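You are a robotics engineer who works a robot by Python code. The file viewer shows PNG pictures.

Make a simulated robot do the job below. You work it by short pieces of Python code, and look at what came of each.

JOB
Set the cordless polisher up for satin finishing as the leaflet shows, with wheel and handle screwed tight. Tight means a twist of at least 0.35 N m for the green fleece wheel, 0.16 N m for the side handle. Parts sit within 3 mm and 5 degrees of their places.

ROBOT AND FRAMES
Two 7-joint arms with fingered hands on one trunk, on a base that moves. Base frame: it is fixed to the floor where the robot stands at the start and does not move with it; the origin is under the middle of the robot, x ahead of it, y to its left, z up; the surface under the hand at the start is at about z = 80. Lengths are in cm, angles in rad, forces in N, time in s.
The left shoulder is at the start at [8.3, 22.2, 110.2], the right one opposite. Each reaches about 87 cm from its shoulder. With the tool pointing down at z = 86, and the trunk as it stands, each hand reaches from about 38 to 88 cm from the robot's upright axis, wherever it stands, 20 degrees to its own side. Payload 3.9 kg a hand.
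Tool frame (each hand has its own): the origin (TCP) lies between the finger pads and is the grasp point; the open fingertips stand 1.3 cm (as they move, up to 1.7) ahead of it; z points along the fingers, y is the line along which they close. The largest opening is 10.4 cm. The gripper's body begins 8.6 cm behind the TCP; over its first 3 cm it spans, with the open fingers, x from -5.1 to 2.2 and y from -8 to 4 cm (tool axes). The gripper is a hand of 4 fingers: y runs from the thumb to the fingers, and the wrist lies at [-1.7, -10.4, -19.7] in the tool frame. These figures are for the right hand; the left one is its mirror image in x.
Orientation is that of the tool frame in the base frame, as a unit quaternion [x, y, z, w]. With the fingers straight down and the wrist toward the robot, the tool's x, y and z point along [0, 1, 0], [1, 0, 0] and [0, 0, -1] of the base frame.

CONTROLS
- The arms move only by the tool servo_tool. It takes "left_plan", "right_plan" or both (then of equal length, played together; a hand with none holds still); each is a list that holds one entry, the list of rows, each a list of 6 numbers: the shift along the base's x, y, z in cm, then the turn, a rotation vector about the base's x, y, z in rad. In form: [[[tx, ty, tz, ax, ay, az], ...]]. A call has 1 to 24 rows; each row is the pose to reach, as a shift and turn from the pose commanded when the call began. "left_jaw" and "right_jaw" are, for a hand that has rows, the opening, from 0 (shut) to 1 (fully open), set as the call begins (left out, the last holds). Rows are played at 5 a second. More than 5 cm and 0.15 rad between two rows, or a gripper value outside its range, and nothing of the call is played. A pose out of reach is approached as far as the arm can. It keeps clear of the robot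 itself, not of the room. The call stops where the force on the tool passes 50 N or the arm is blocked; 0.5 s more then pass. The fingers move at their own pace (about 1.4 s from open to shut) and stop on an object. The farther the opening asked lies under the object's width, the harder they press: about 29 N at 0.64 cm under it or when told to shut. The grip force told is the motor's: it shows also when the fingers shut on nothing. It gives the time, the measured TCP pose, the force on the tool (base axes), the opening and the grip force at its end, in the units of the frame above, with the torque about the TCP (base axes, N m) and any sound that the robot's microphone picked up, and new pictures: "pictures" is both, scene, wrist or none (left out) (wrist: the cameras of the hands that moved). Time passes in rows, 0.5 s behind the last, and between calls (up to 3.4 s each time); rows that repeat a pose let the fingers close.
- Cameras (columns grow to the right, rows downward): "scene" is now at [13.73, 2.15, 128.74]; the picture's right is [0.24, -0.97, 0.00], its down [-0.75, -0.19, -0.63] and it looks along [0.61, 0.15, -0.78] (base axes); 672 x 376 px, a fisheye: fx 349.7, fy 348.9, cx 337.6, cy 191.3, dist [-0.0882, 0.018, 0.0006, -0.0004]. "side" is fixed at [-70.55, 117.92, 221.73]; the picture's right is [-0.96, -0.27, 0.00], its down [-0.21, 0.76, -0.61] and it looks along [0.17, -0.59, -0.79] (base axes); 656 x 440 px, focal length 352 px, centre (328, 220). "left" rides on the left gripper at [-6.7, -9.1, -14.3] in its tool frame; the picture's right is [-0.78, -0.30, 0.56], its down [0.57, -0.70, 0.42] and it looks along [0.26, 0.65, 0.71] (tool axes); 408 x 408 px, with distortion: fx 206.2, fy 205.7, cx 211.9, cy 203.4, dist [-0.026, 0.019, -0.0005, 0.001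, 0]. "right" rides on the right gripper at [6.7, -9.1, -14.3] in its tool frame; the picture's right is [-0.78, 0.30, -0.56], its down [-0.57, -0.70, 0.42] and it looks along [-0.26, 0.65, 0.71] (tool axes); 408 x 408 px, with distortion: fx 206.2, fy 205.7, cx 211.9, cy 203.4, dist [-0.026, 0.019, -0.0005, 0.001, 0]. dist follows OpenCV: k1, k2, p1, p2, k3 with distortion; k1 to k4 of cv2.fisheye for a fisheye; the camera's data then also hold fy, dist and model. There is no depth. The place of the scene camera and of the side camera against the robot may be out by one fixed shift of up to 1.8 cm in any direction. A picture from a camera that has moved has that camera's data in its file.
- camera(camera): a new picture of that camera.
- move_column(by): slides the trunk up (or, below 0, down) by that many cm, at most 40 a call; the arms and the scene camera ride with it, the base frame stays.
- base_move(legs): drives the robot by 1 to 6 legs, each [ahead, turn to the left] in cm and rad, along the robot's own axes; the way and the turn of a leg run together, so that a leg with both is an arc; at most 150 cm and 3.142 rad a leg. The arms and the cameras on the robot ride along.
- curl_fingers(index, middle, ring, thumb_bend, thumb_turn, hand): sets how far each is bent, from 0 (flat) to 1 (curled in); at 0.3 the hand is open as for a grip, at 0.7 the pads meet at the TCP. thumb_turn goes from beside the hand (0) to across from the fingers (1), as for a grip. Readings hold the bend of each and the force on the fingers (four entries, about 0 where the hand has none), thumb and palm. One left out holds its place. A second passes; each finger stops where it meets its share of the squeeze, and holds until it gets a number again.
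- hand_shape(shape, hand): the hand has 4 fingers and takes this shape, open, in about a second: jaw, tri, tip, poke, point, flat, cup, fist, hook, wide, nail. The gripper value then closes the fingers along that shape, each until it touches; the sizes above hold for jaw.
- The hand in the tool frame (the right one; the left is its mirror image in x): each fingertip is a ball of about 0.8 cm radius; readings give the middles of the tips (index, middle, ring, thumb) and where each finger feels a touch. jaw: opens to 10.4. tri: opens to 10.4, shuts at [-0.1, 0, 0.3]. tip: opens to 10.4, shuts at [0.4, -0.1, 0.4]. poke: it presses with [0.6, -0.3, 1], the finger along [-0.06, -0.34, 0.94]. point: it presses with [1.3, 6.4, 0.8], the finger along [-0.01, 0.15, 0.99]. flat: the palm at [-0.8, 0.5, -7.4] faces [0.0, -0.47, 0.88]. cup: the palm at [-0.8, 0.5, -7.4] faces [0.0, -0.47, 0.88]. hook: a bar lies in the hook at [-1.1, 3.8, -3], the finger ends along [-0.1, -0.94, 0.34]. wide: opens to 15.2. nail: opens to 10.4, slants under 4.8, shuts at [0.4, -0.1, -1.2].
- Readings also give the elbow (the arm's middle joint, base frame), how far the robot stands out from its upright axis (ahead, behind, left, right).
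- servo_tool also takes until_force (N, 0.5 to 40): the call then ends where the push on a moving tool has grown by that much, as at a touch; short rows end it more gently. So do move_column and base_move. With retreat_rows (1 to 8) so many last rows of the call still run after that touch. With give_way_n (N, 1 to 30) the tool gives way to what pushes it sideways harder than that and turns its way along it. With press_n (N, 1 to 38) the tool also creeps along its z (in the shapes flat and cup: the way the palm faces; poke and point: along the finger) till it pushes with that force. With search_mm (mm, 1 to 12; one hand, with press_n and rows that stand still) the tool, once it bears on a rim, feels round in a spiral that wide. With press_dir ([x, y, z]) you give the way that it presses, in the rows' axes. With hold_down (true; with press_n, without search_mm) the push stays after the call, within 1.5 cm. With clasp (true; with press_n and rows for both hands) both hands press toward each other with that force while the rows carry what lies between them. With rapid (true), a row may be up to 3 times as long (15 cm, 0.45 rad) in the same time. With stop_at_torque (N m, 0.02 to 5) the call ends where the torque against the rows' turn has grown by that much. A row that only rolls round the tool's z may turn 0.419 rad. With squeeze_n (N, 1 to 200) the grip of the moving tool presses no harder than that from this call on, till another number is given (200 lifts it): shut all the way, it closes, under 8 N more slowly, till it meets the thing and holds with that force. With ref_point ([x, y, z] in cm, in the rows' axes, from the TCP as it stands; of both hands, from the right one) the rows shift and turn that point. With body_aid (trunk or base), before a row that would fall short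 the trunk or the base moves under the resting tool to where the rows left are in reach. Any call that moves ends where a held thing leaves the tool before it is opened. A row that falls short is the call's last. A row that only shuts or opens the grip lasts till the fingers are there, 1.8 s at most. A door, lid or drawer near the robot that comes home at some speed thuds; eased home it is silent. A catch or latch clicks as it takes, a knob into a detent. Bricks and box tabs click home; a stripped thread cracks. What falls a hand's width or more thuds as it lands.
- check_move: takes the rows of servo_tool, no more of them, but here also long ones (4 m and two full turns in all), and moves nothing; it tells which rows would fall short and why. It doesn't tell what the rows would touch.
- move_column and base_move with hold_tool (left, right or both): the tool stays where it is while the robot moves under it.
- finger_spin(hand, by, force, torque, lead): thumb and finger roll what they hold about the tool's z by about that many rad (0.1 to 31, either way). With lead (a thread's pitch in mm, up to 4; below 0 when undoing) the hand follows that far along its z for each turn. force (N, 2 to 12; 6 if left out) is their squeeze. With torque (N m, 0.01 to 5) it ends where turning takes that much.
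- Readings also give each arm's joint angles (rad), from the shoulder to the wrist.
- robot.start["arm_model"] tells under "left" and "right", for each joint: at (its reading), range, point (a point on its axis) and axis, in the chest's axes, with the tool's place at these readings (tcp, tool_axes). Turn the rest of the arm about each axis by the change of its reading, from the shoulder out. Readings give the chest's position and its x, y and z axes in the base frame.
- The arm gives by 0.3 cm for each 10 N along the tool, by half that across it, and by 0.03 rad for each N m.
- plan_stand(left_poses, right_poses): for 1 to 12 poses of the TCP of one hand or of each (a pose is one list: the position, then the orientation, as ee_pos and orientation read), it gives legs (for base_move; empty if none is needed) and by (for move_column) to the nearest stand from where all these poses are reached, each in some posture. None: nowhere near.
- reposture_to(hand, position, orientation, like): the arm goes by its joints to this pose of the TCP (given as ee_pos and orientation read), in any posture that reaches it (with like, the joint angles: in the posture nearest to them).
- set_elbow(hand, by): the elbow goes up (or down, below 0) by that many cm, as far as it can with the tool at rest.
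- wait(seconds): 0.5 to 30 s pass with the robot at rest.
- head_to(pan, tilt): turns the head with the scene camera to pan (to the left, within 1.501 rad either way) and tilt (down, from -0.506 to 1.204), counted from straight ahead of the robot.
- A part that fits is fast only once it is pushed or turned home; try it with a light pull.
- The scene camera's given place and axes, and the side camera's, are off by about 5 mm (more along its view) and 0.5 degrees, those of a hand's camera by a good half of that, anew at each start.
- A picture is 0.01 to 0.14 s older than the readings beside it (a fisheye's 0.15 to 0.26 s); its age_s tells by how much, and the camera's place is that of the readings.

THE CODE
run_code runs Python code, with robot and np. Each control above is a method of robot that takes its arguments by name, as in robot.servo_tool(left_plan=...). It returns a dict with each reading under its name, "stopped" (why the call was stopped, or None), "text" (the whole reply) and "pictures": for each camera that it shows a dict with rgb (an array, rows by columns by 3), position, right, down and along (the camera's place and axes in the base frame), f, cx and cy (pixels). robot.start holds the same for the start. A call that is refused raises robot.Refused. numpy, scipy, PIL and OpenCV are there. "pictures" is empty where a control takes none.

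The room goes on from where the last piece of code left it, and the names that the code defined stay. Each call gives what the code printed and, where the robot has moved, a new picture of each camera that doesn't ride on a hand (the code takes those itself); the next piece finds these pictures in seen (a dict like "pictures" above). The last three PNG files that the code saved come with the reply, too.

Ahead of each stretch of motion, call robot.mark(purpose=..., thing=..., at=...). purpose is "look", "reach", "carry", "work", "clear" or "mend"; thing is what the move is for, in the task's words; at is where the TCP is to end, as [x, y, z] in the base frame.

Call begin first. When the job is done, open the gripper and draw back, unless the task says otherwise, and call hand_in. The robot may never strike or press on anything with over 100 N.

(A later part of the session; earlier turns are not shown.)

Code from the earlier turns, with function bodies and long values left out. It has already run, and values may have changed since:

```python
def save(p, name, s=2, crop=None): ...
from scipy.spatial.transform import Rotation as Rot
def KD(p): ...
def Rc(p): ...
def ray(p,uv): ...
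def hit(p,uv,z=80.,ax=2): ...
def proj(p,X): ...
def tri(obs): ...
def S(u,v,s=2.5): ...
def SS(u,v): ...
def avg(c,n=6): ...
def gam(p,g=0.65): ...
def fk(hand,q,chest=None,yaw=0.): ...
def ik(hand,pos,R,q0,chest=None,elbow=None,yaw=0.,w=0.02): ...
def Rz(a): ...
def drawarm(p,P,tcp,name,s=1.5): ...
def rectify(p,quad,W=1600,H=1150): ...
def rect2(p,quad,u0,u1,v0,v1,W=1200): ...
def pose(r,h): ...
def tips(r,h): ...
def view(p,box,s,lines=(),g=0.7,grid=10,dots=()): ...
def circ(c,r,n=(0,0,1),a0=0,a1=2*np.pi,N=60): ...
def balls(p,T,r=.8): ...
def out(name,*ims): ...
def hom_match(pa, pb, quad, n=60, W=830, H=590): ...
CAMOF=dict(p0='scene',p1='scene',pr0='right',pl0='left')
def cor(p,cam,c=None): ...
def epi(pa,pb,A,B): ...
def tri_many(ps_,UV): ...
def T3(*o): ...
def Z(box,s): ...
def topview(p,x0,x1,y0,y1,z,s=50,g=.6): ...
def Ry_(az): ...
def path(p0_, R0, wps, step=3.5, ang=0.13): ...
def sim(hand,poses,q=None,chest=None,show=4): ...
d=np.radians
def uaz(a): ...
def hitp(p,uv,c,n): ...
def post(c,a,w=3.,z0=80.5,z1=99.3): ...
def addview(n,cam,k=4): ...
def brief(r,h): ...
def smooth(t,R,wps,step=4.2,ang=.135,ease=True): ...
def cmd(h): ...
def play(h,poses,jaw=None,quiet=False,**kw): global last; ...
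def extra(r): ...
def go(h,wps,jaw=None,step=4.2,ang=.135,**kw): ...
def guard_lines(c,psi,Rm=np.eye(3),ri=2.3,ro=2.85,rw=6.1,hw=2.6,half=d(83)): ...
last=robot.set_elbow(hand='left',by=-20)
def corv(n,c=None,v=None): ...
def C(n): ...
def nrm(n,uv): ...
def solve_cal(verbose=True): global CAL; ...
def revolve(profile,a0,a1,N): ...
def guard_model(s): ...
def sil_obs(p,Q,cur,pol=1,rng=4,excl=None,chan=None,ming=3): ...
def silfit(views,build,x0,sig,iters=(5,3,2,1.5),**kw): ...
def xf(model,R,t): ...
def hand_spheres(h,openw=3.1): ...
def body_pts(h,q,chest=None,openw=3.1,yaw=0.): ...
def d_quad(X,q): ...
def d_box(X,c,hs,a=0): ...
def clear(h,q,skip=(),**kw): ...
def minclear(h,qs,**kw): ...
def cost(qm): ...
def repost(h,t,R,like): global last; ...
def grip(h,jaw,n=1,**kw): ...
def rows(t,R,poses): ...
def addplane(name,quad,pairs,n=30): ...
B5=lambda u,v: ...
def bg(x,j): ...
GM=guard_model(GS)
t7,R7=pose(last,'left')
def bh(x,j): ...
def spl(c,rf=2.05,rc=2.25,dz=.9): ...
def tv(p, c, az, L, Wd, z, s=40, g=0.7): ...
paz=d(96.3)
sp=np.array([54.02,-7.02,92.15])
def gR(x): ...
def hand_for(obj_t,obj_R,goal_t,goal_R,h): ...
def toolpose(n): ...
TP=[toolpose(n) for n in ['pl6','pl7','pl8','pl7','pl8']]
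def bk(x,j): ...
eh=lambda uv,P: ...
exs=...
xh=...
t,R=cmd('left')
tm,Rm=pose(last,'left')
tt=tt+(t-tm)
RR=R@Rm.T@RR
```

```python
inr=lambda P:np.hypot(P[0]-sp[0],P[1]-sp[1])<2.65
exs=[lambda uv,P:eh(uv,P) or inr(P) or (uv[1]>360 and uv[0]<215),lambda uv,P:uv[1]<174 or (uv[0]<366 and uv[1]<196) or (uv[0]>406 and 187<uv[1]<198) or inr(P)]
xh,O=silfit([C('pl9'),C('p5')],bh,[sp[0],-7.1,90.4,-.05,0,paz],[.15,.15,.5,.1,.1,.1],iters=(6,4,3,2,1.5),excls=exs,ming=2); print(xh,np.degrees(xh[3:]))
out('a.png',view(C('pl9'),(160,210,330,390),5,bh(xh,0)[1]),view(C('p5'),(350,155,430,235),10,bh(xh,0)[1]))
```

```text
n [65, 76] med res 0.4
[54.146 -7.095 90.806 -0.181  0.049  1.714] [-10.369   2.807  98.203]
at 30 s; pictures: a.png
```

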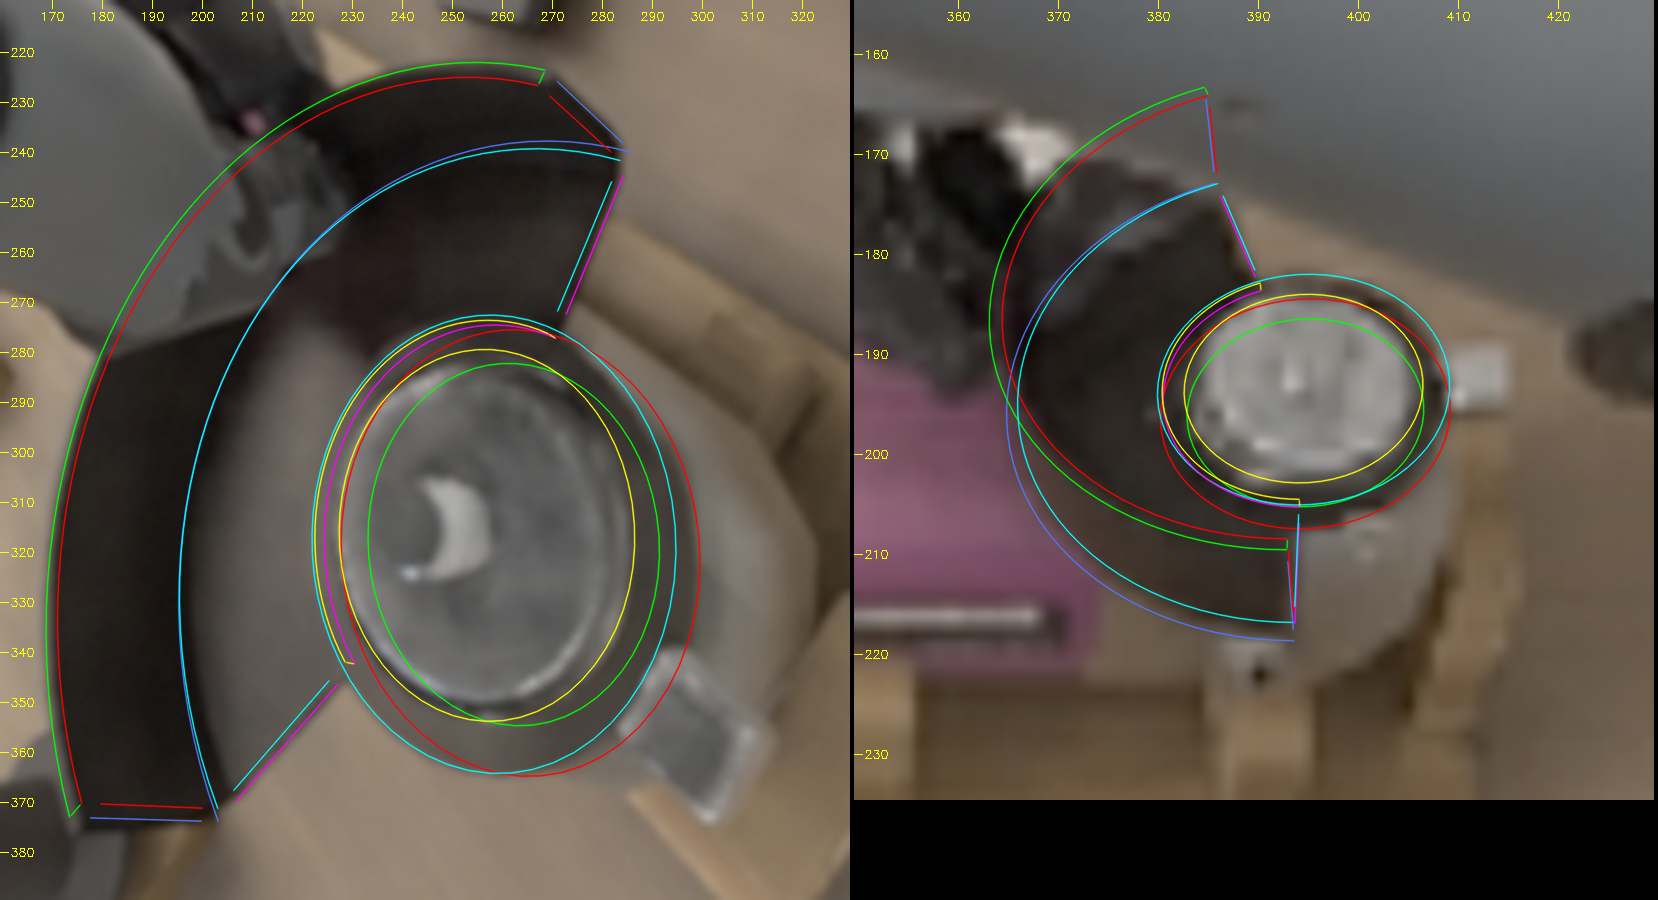

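```python
robot.mark(purpose='work',thing='guard',at=[56.0,-1.5,93.0])
tt,RR=hand_for(xh[:3],gR(xh),np.array([54.08,-7.1,90.45]),Rz(paz),'left'); print(tt)
t,R=cmd('left'); tm,Rm=pose(last,'left'); print(t-tm)
play('left',path(t,R,[(tt,RR)],ang=.04),until_force=8)
addview('pl10','left');addview('p6','scene',6)
xh,O=silfit([C('pl10'),C('p6')],bh,[sp[0],-7.1,90.5,0,0,paz],[.15,.15,.5,.1,.1,.1],iters=(6,4,3,2,1.5),excls=exs,ming=2); print(xh,np.degrees(xh[3:]))
out('a.png',view(C('pl10'),(160,210,330,390),5,bh(xh,0)[1]),view(C('p6'),(350,155,430,235),10,bh(xh,0)[1]))
out('b.png',view(C('pl10'),(160,210,330,390),5),view(C('p6'),(350,155,430,235),10))
```

```text
[56.026 -1.688 93.223]
[ 0.015 -0.143 -0.05 ]
stopped None t 31.9
  ee_pos [56.0, -1.63, 93.3]
  orientation [0.196, 0.977, 0.085, -0.005]
  force [0.2, 2.1, 0.6]
  wrist_torque [-0.07, 0.01, 0.0]
  opening 0.0
  grasp_force 28.8
  finger forces [16.9, 7.7, 2.0, 0.1, 25.2, 0.0]
  joint angles [1.536, 0.113, -1.866, 1.255, 1.314, -1.723, 2.66]
  elbow [36.76, 14.47, 127.43]
  chest [-0.0, 0.06, 129.76]
  >> left joints allow a turn about the tool's z of: [2.443, -0.698]
n [63, 63] med res 0.39
[54.154 -7.169 90.803 -0.049 -0.006  1.686] [-2.811 -0.339 96.6  ]
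at 32 s; pictures: scene, side, a.png, b.png
```

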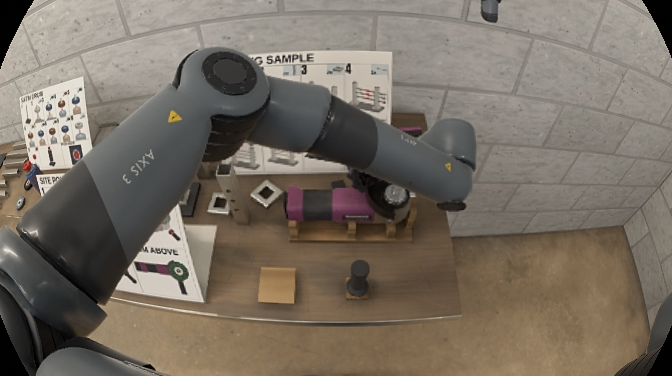

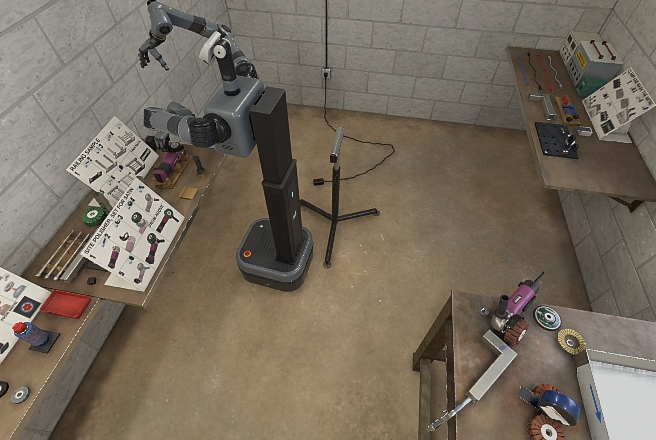

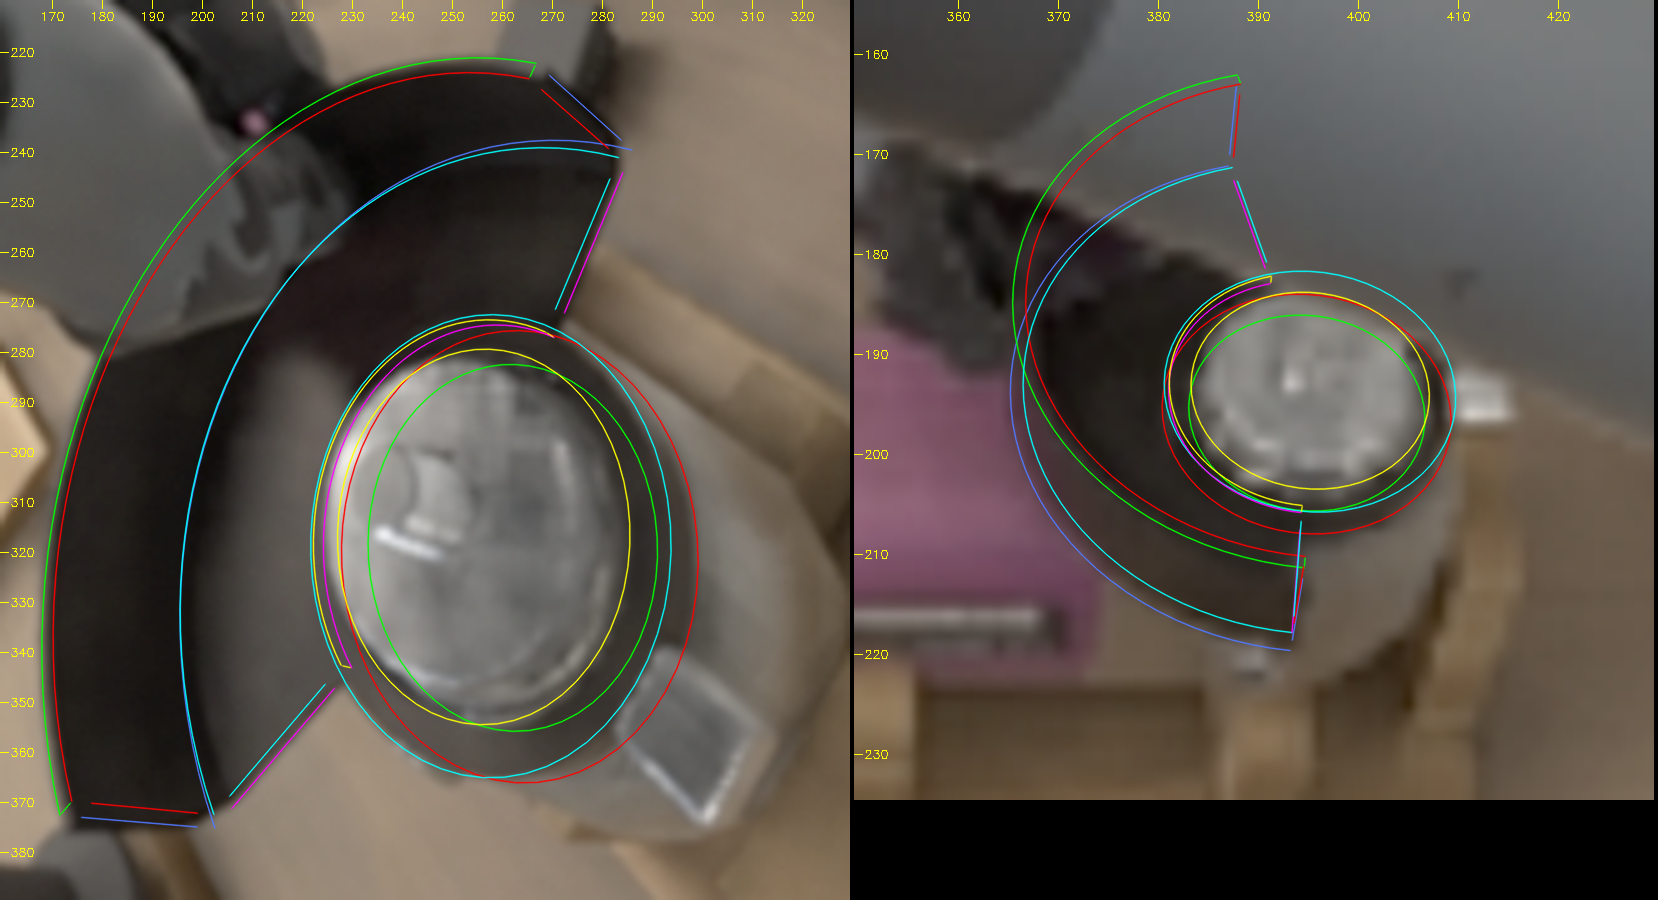

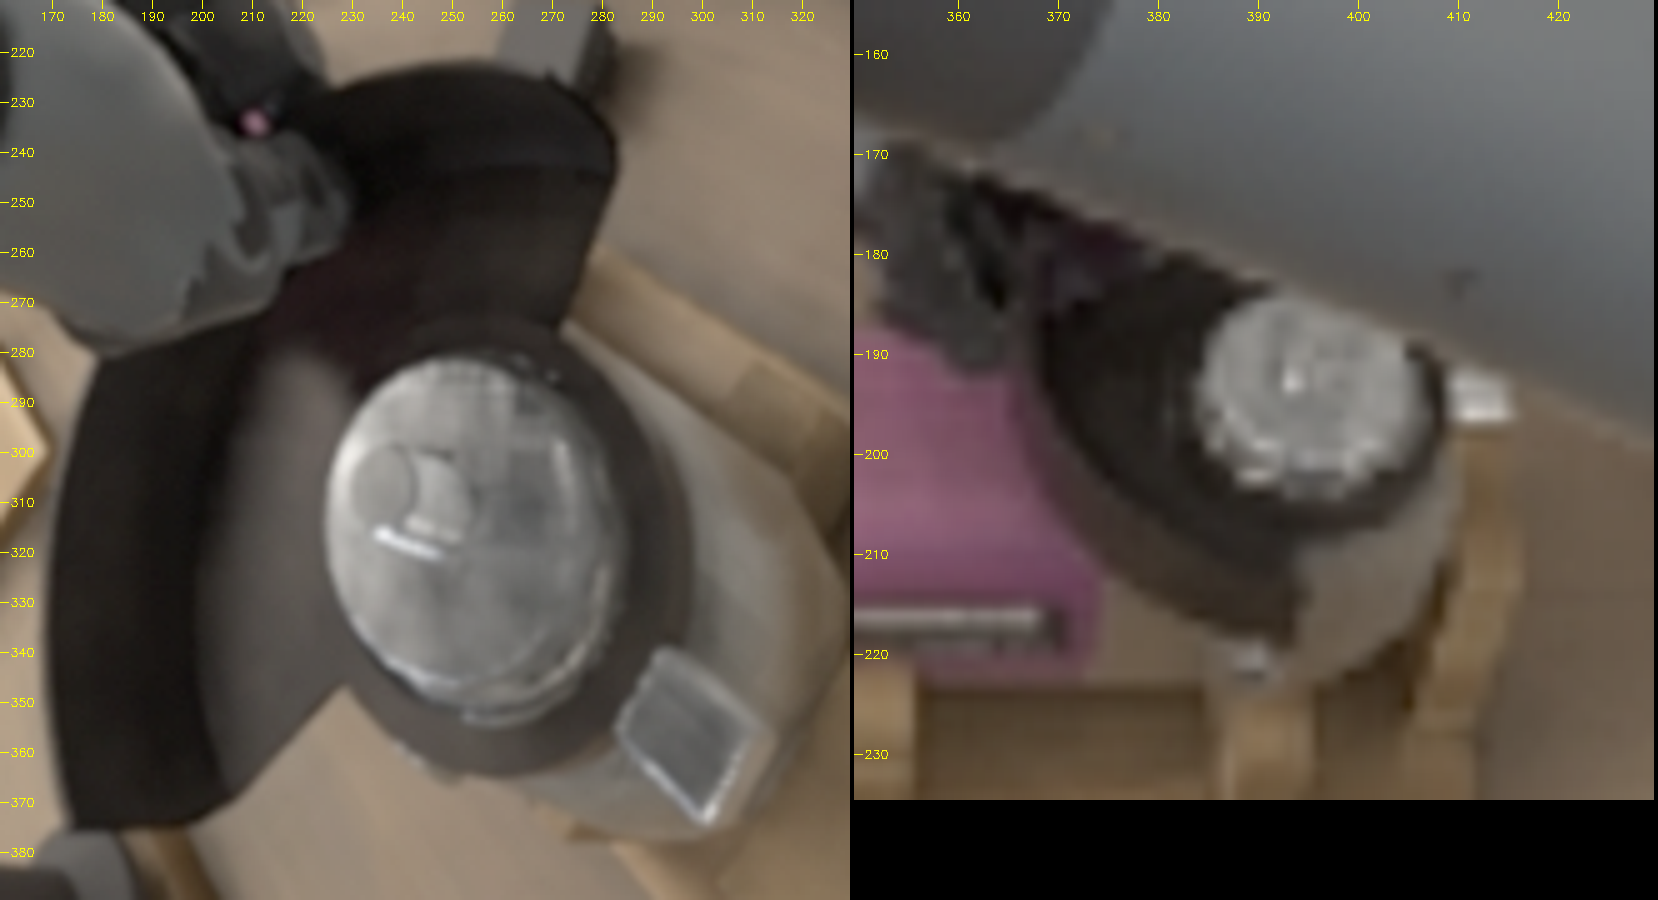

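```python
grip('left',0.22)
print(last['left_fingertips'])
addview('pl11','left');addview('p7','scene',6)
exs=[lambda uv,P:(uv[0]<240 and uv[1]<295) or eh(uv,P) or inr(P) or (uv[1]>360 and uv[0]<200),lambda uv,P:uv[1]<171+(uv[0]-350)*.34 or (uv[0]<366 and uv[1]<196) or (uv[0]>406 and 187<uv[1]<198) or inr(P)]
xh2,O=silfit([C('pl11'),C('p7')],bh,[sp[0],-7.1,90.6,0,0,paz],[.15,.15,.5,.1,.1,.1],iters=(6,4,3,2,1.5),excls=exs,ming=2); print(xh2,np.degrees(xh2[3:]))
out('a.png',view(C('pl11'),(160,210,330,390),5,bh(xh2,0)[1]),view(C('p7'),(350,155,430,235),10,bh(xh2,0)[1]))
out('b.png',view(C('pl11'),(160,210,330,390),5),view(C('p7'),(350,155,430,235),10))
```

```text
stopped None t 33.4
  ee_pos [56.05, -1.67, 93.13]
  orientation [0.196, 0.977, 0.084, -0.005]
  force [-0.2, 0.5, -0.1]
  wrist_torque [0.01, 0.0, 0.04]
  opening 2.42
  grasp_force 0.0
  finger forces [0.0, 0.1, 0.1, 0.0, 0.0, 0.0]
  joint angles [1.536, 0.113, -1.866, 1.258, 1.314, -1.724, 2.663]
  elbow [36.85, 14.42, 127.75]
  chest [0.01, 0.07, 129.76]
  >> left joints allow a turn about the tool's z of: [2.443, -0.698]
[[-0.88, 1.97, 0.38], [1.11, 1.87, 0.38], [3.12, 1.89, 0.02], [0.03, -1.8, 0.17]]
n [64, 72] med res 0.37
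[54.063 -7.224 90.766 -0.1    0.006  1.693] [-5.71   0.357 97.002]
at 33 s; pictures: scene, side, a.png, b.png
```

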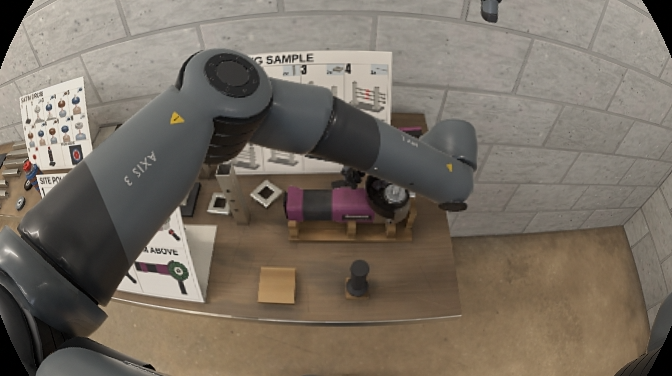

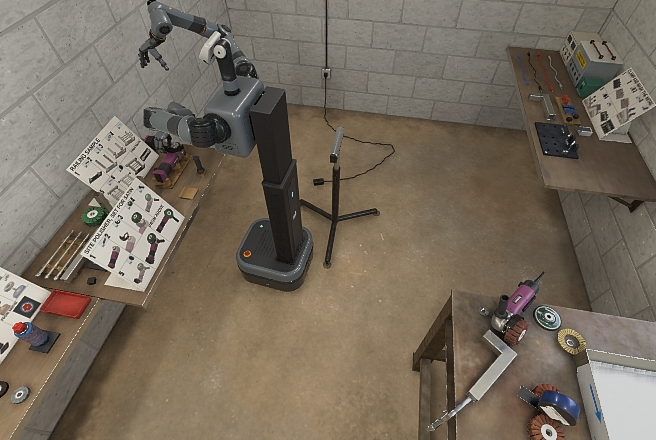

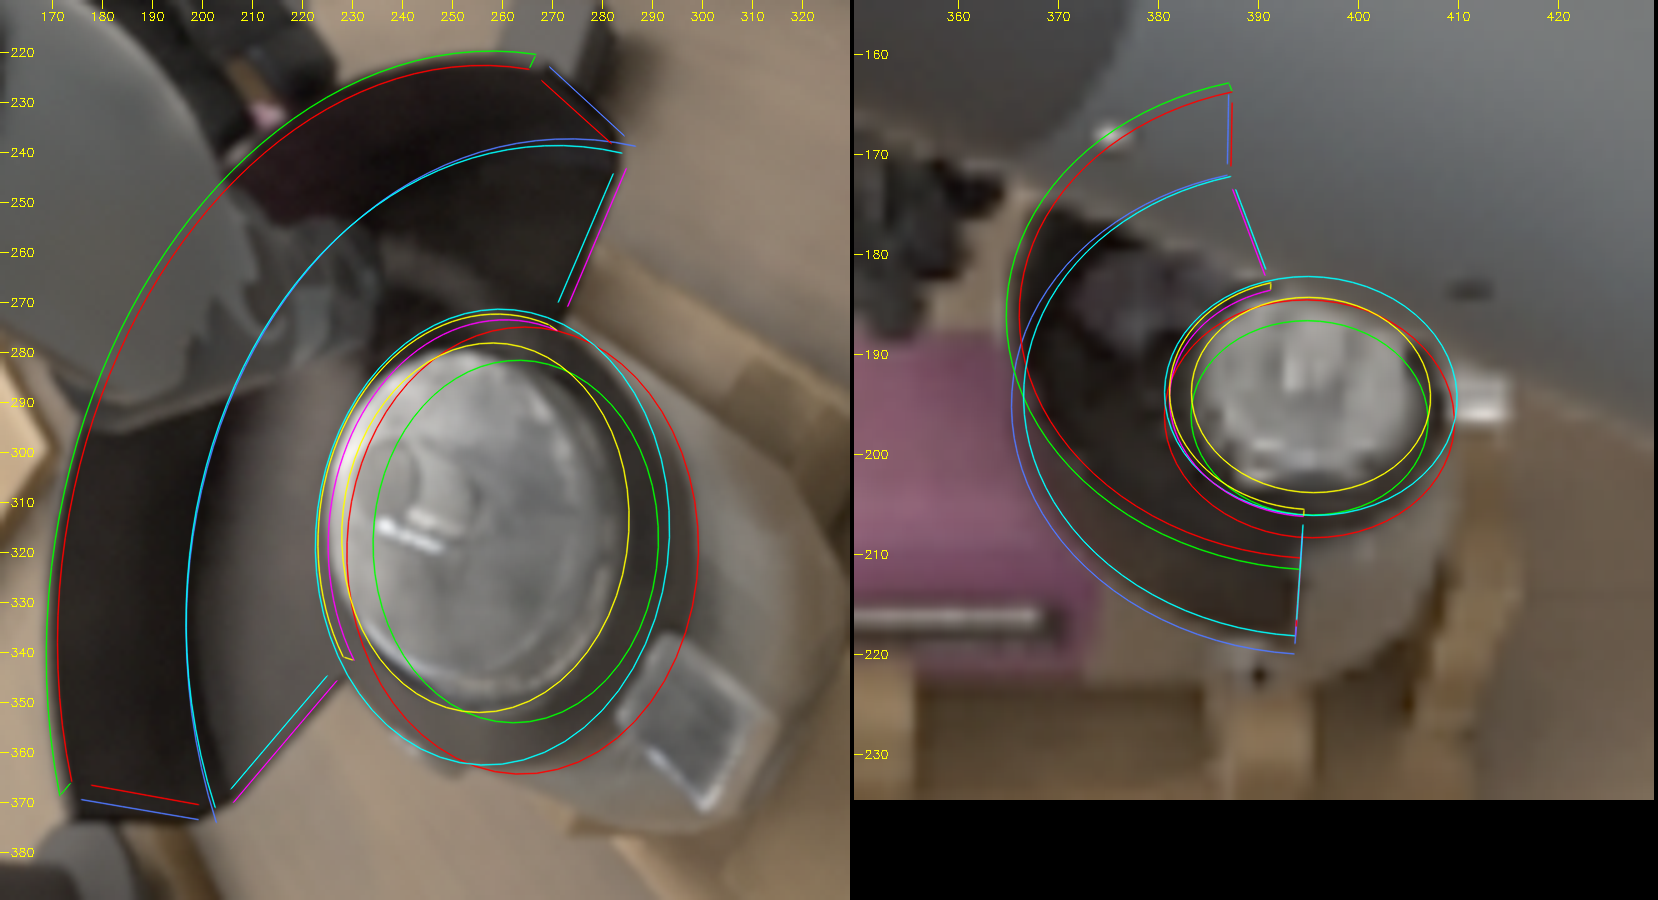

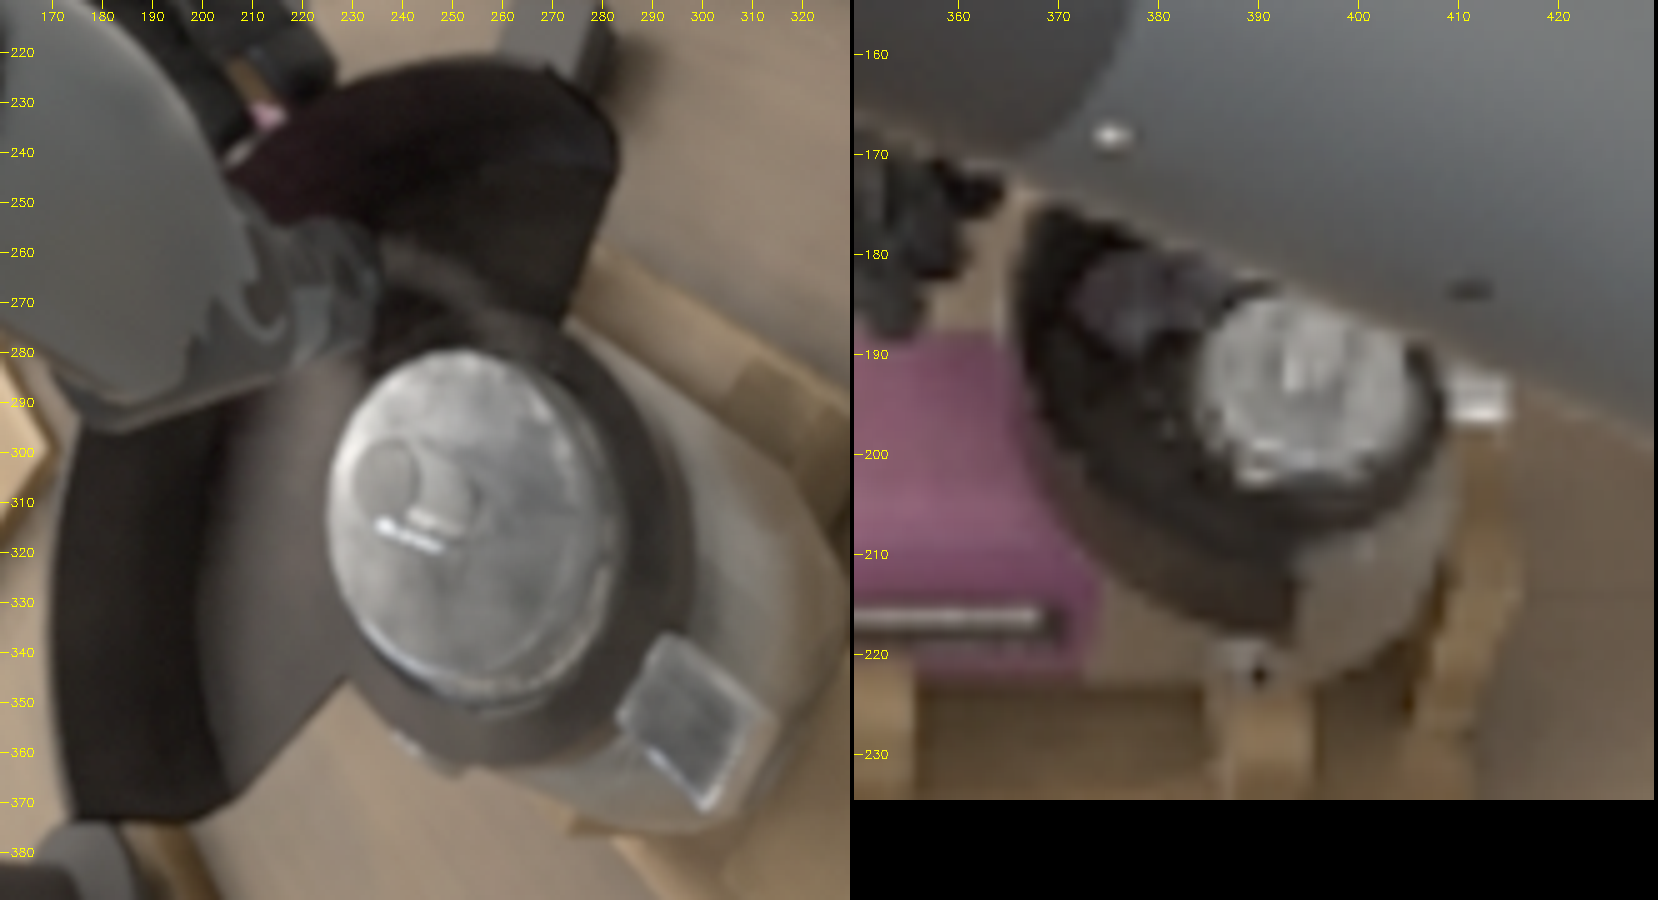

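```python
az=d(81); Rp=Rot.from_rotvec(uaz(az-np.pi/2)*d(2.5)).as_matrix()@Ry_(az)
sp=np.array([54.05,-7.1,92.15])
pt=sp+Rp@np.array([-.9,-.13,0]); pt[2]=93.3
print(pt,Rp@np.array([0,-3.2,.15]),Rp@np.array([1.1,3.2,.38]))
t,R=cmd('left')
up=np.array([t[0],t[1]-.3,96.6])
print(robot.check_move(left_plan=[rows(t,R,[(up,R),(pt+[0,0,3],Rp),(pt-[0,0,1.8],Rp)])])['text'])
sim('left',[(up,R),(pt+[0,0,3],Rp),(pt-[0,0,1.8],Rp)],show=1)
```

```text
[54.919 -7.369 93.3  ] [-0.499 -3.151 -0.289] [-0.584  3.346 -0.24 ]
every row is in reach
left fingertips at the last pose, as now bent (base frame): [[56.1, -5.5, 91.2], [54.1, -5.3, 91.2], [52.1, -5.0, 91.6], [54.6, -9.2, 91.2]]
0 [56.026 -1.988 96.6  ] err 0.00 q [ 1.609  0.149 -1.838  1.319  1.363 -1.758  2.66 ] mar 0.25 elb [ 37.  15. 130.] wr [ 50. -14. 114.]
1 [54.919 -7.369 96.3  ] err 0.00 q [ 1.586 -0.013 -1.744  1.058  1.493 -1.776  2.787] mar 0.21 elb [ 36.  11. 128.] wr [ 51. -18. 115.]
2 [54.919 -7.369 91.5  ] err 0.00 q [ 1.502 -0.109 -1.815  0.909  1.462 -1.707  2.753] mar 0.25 elb [ 34.   9. 125.] wr [ 51. -18. 111.]
at 33 s; pictures: scene, side
```

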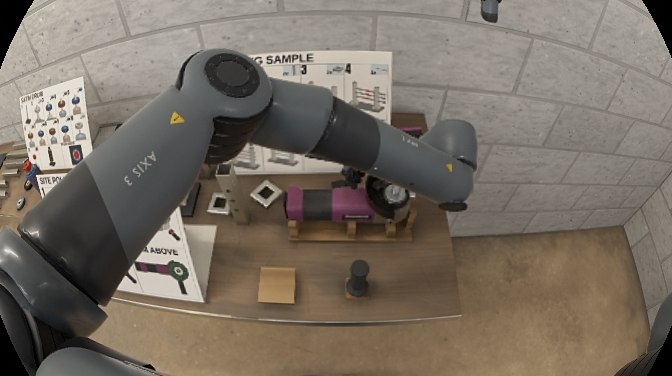

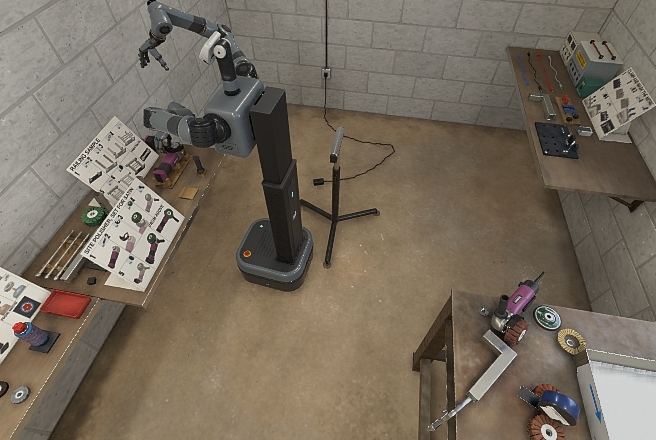

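```python
robot.mark(purpose='work',thing='guard',at=[float(pt[0]),float(pt[1]),92.4])
go('left',[(up,R)],step=2.5,quiet=True)
go('left',[(pt+[0,0,3],Rp),(pt+[0,0,.3],Rp)],jaw=.485,step=2.2,ang=.08)
print(last['left_fingertips']); T_=tips(last,'left'); print(T_-sp)
addview('pl12','left');addview('p8','scene',6)
out('b.png',view(C('pl12'),(140,190,310,370),5,balls(C('pl12'),T_)),view(C('p8'),(350,155,430,235),10))
```

```text
stopped None t 36.0
  ee_pos [55.04, -7.17, 93.44]
  orientation [0.076, 0.997, 0.024, 0.001]
  force [0.3, 0.8, -0.1]
  wrist_torque [0.01, -0.02, -0.04]
  opening 5.02
  grasp_force 0.1
  finger forces [0.1, 0.1, 0.0, 0.0, 0.0, 0.0]
  joint angles [1.491, -0.058, -1.714, 0.976, 1.386, -1.785, 2.763]
  elbow [34.93, 10.22, 124.88]
  chest [0.06, -0.02, 129.63]
  >> left joints allow a turn about the tool's z of: [3.84, -0.175]
[[-1.03, 3.31, 0.39], [1.1, 3.28, 0.41], [3.23, 3.3, 0.1], [-0.02, -3.45, 0.27]]
[[ 2.512  3.06   1.058]
 [ 0.402  3.355  1.04 ]
 [-1.702  3.682  1.354]
 [ 0.489 -3.466  0.855]]
at 36 s; pictures: scene, side, b.png
```

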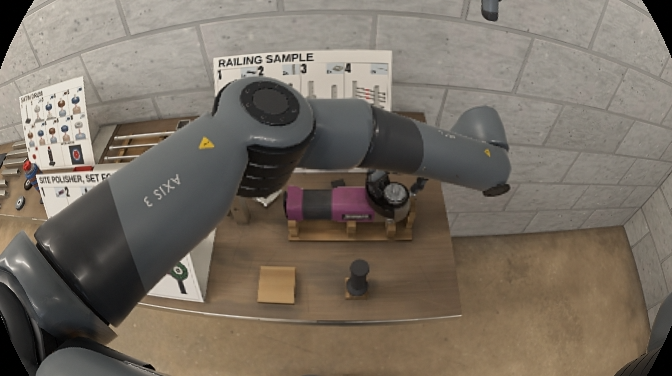

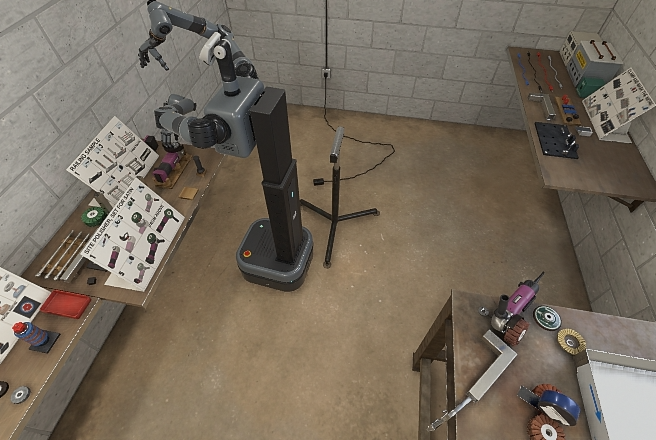

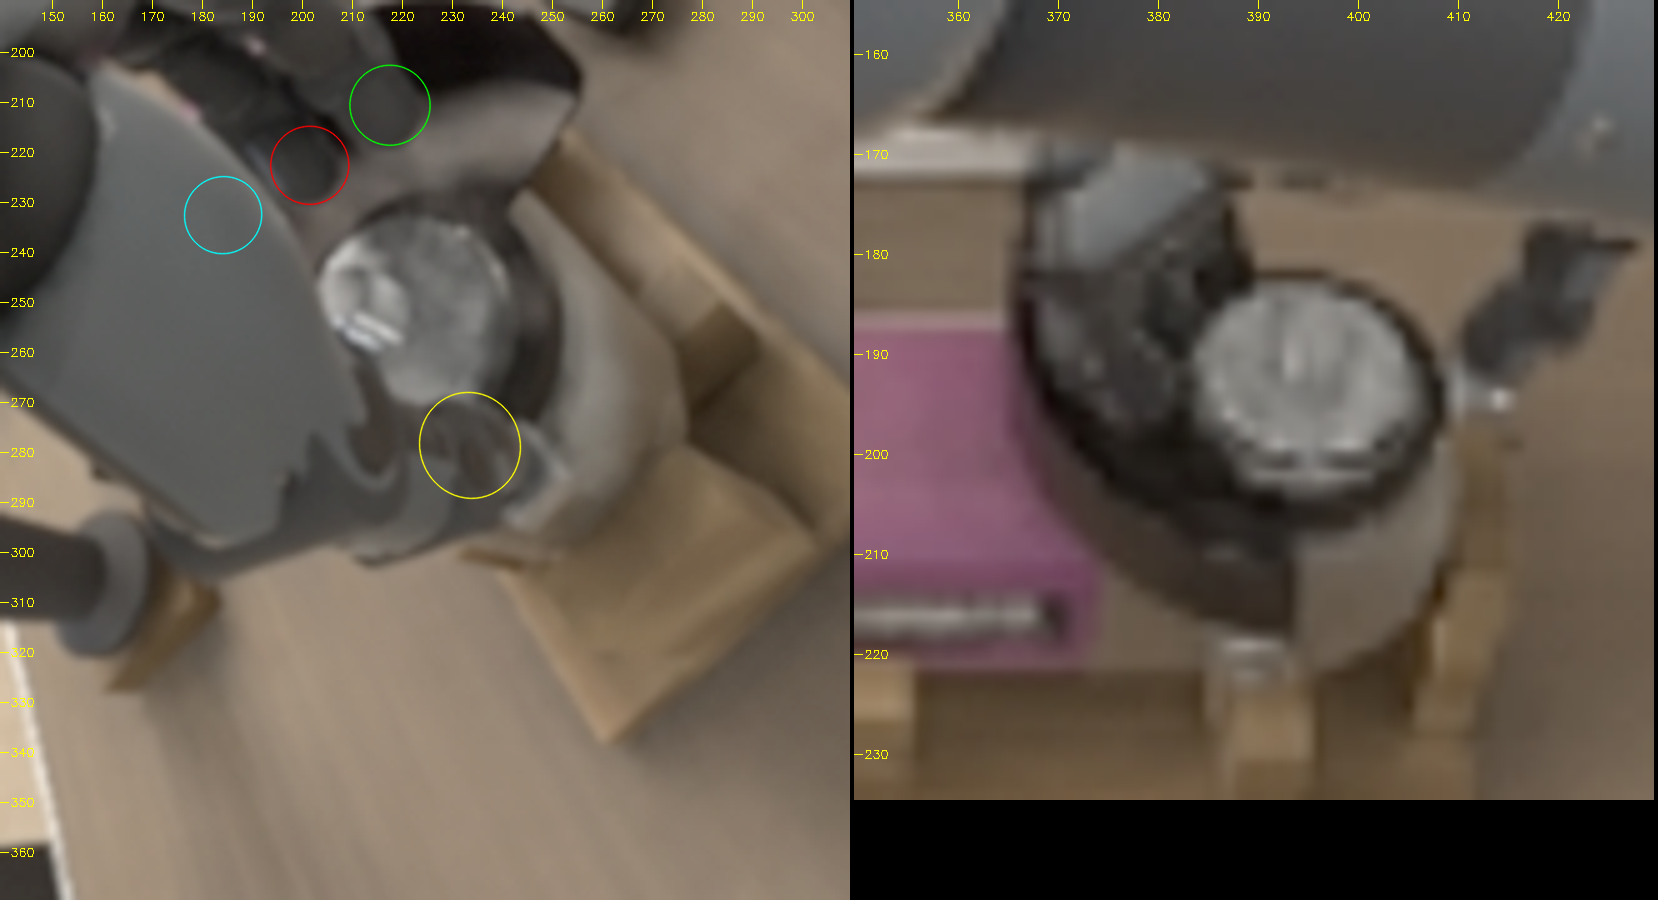

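```python
t,R=cmd('left')
play('left',[(t+[-.05,-.08,-.3*i],R) for i in range(1,10)],until_force=20)
print(last['left_fingertips']); T_=tips(last,'left'); print(T_-sp)
addview('pl13','left');addview('p9','scene',6)
out('b.png',view(C('pl13'),(140,190,310,370),5),view(C('p9'),(350,155,430,235),10))
```

```text
stopped stopped in row 8 (left hand): the force on the tool changed by as much as was asked; the commanded pose now lies on the row's line, as far along as the tool got t 38.1
  ee_pos [55.11, -7.57, 92.67]
  orientation [0.077, 0.997, 0.016, 0.003]
  force [-0.4, 1.5, 7.2]
  wrist_torque [-0.28, 0.04, -0.04]
  opening 5.06
  grasp_force 0.0
  finger forces [0.0, 0.0, 0.0, 0.1, 7.5, 0.0]
  joint angles [1.47, -0.07, -1.714, 0.949, 1.367, -1.766, 2.758]
  elbow [34.77, 10.12, 124.83]
  chest [0.03, 0.03, 129.68]
  >> left joints allow a turn about the tool's z of: [3.84, -0.175]
  >> heard: snap
  >> stopped in row 8 (left hand): the force on the tool changed by as much as was asked; the commanded pose now lies on the row's line, as far along as the tool got
[[-1.03, 3.31, 0.39], [1.1, 3.28, 0.41], [3.23, 3.3, 0.1], [0.1, -3.46, 0.29]]
[[ 2.589  2.653  0.241]
 [ 0.48   2.951  0.212]
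 [-1.625  3.288  0.515]
 [ 0.433 -3.863  0.118]]
at 38 s; pictures: scene, side, b.png
```

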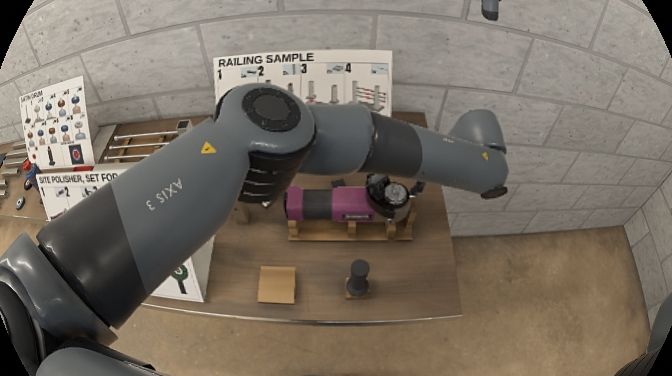

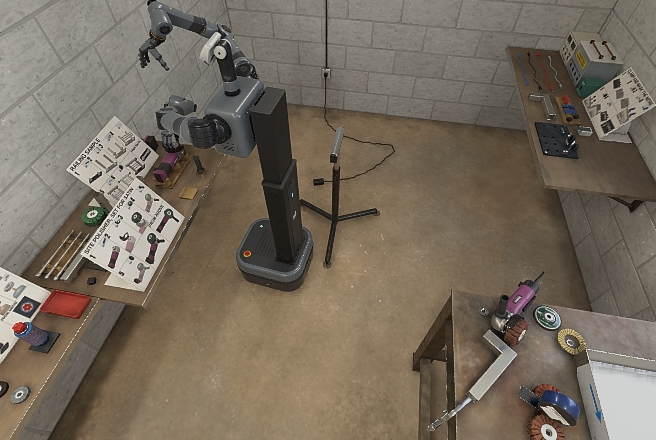

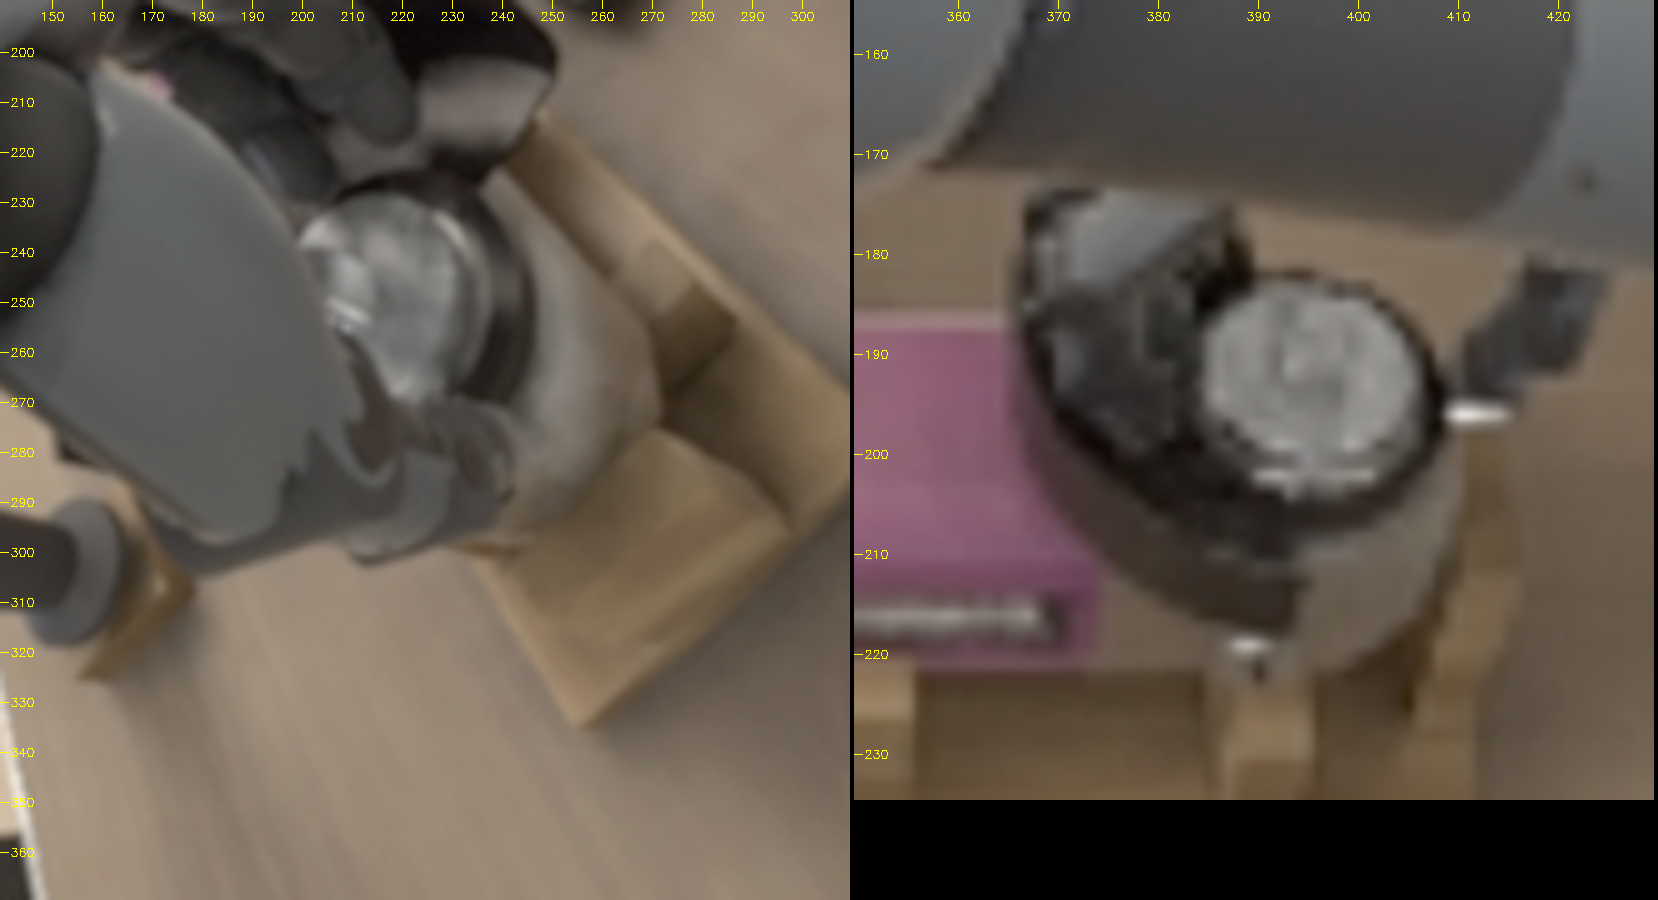

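```python
def cylm(r,h): 
    Q,c=revolve([(.01,0),(r,0),(r,h),(.01,h)],0,2*np.pi,61); return Q,c[1:3]
green=lambda a:-(a[...,1]-a[...,0])*255/(a.sum(2)/3+30)
def bw(x,j): return xf(cylm(x[3],x[4]),np.eye(3),np.array([x[0],x[1],x[2]]))
wx=np.array([73.1,43.4,80.4,5,3.7])
Ls=bw(wx,0)[1]+[post((63.8,40.2),d(8),z0=80.3,z1=98.5)]
out('a.png',view(C('p1'),(395,105,465,205),8,Ls,g=.8),view(C('pl0'),(170,200,250,290),8,Ls,g=.8),view(C('p2'),(170,110,230,190),8,Ls,g=.8))
out('b.png',view(C('pl1'),(170,200,290,330),8,Ls,g=.8),view(C('p0'),(185,45,255,140),9,Ls,g=.8))
```

```text
at 38 s; pictures: a.png, b.png
```

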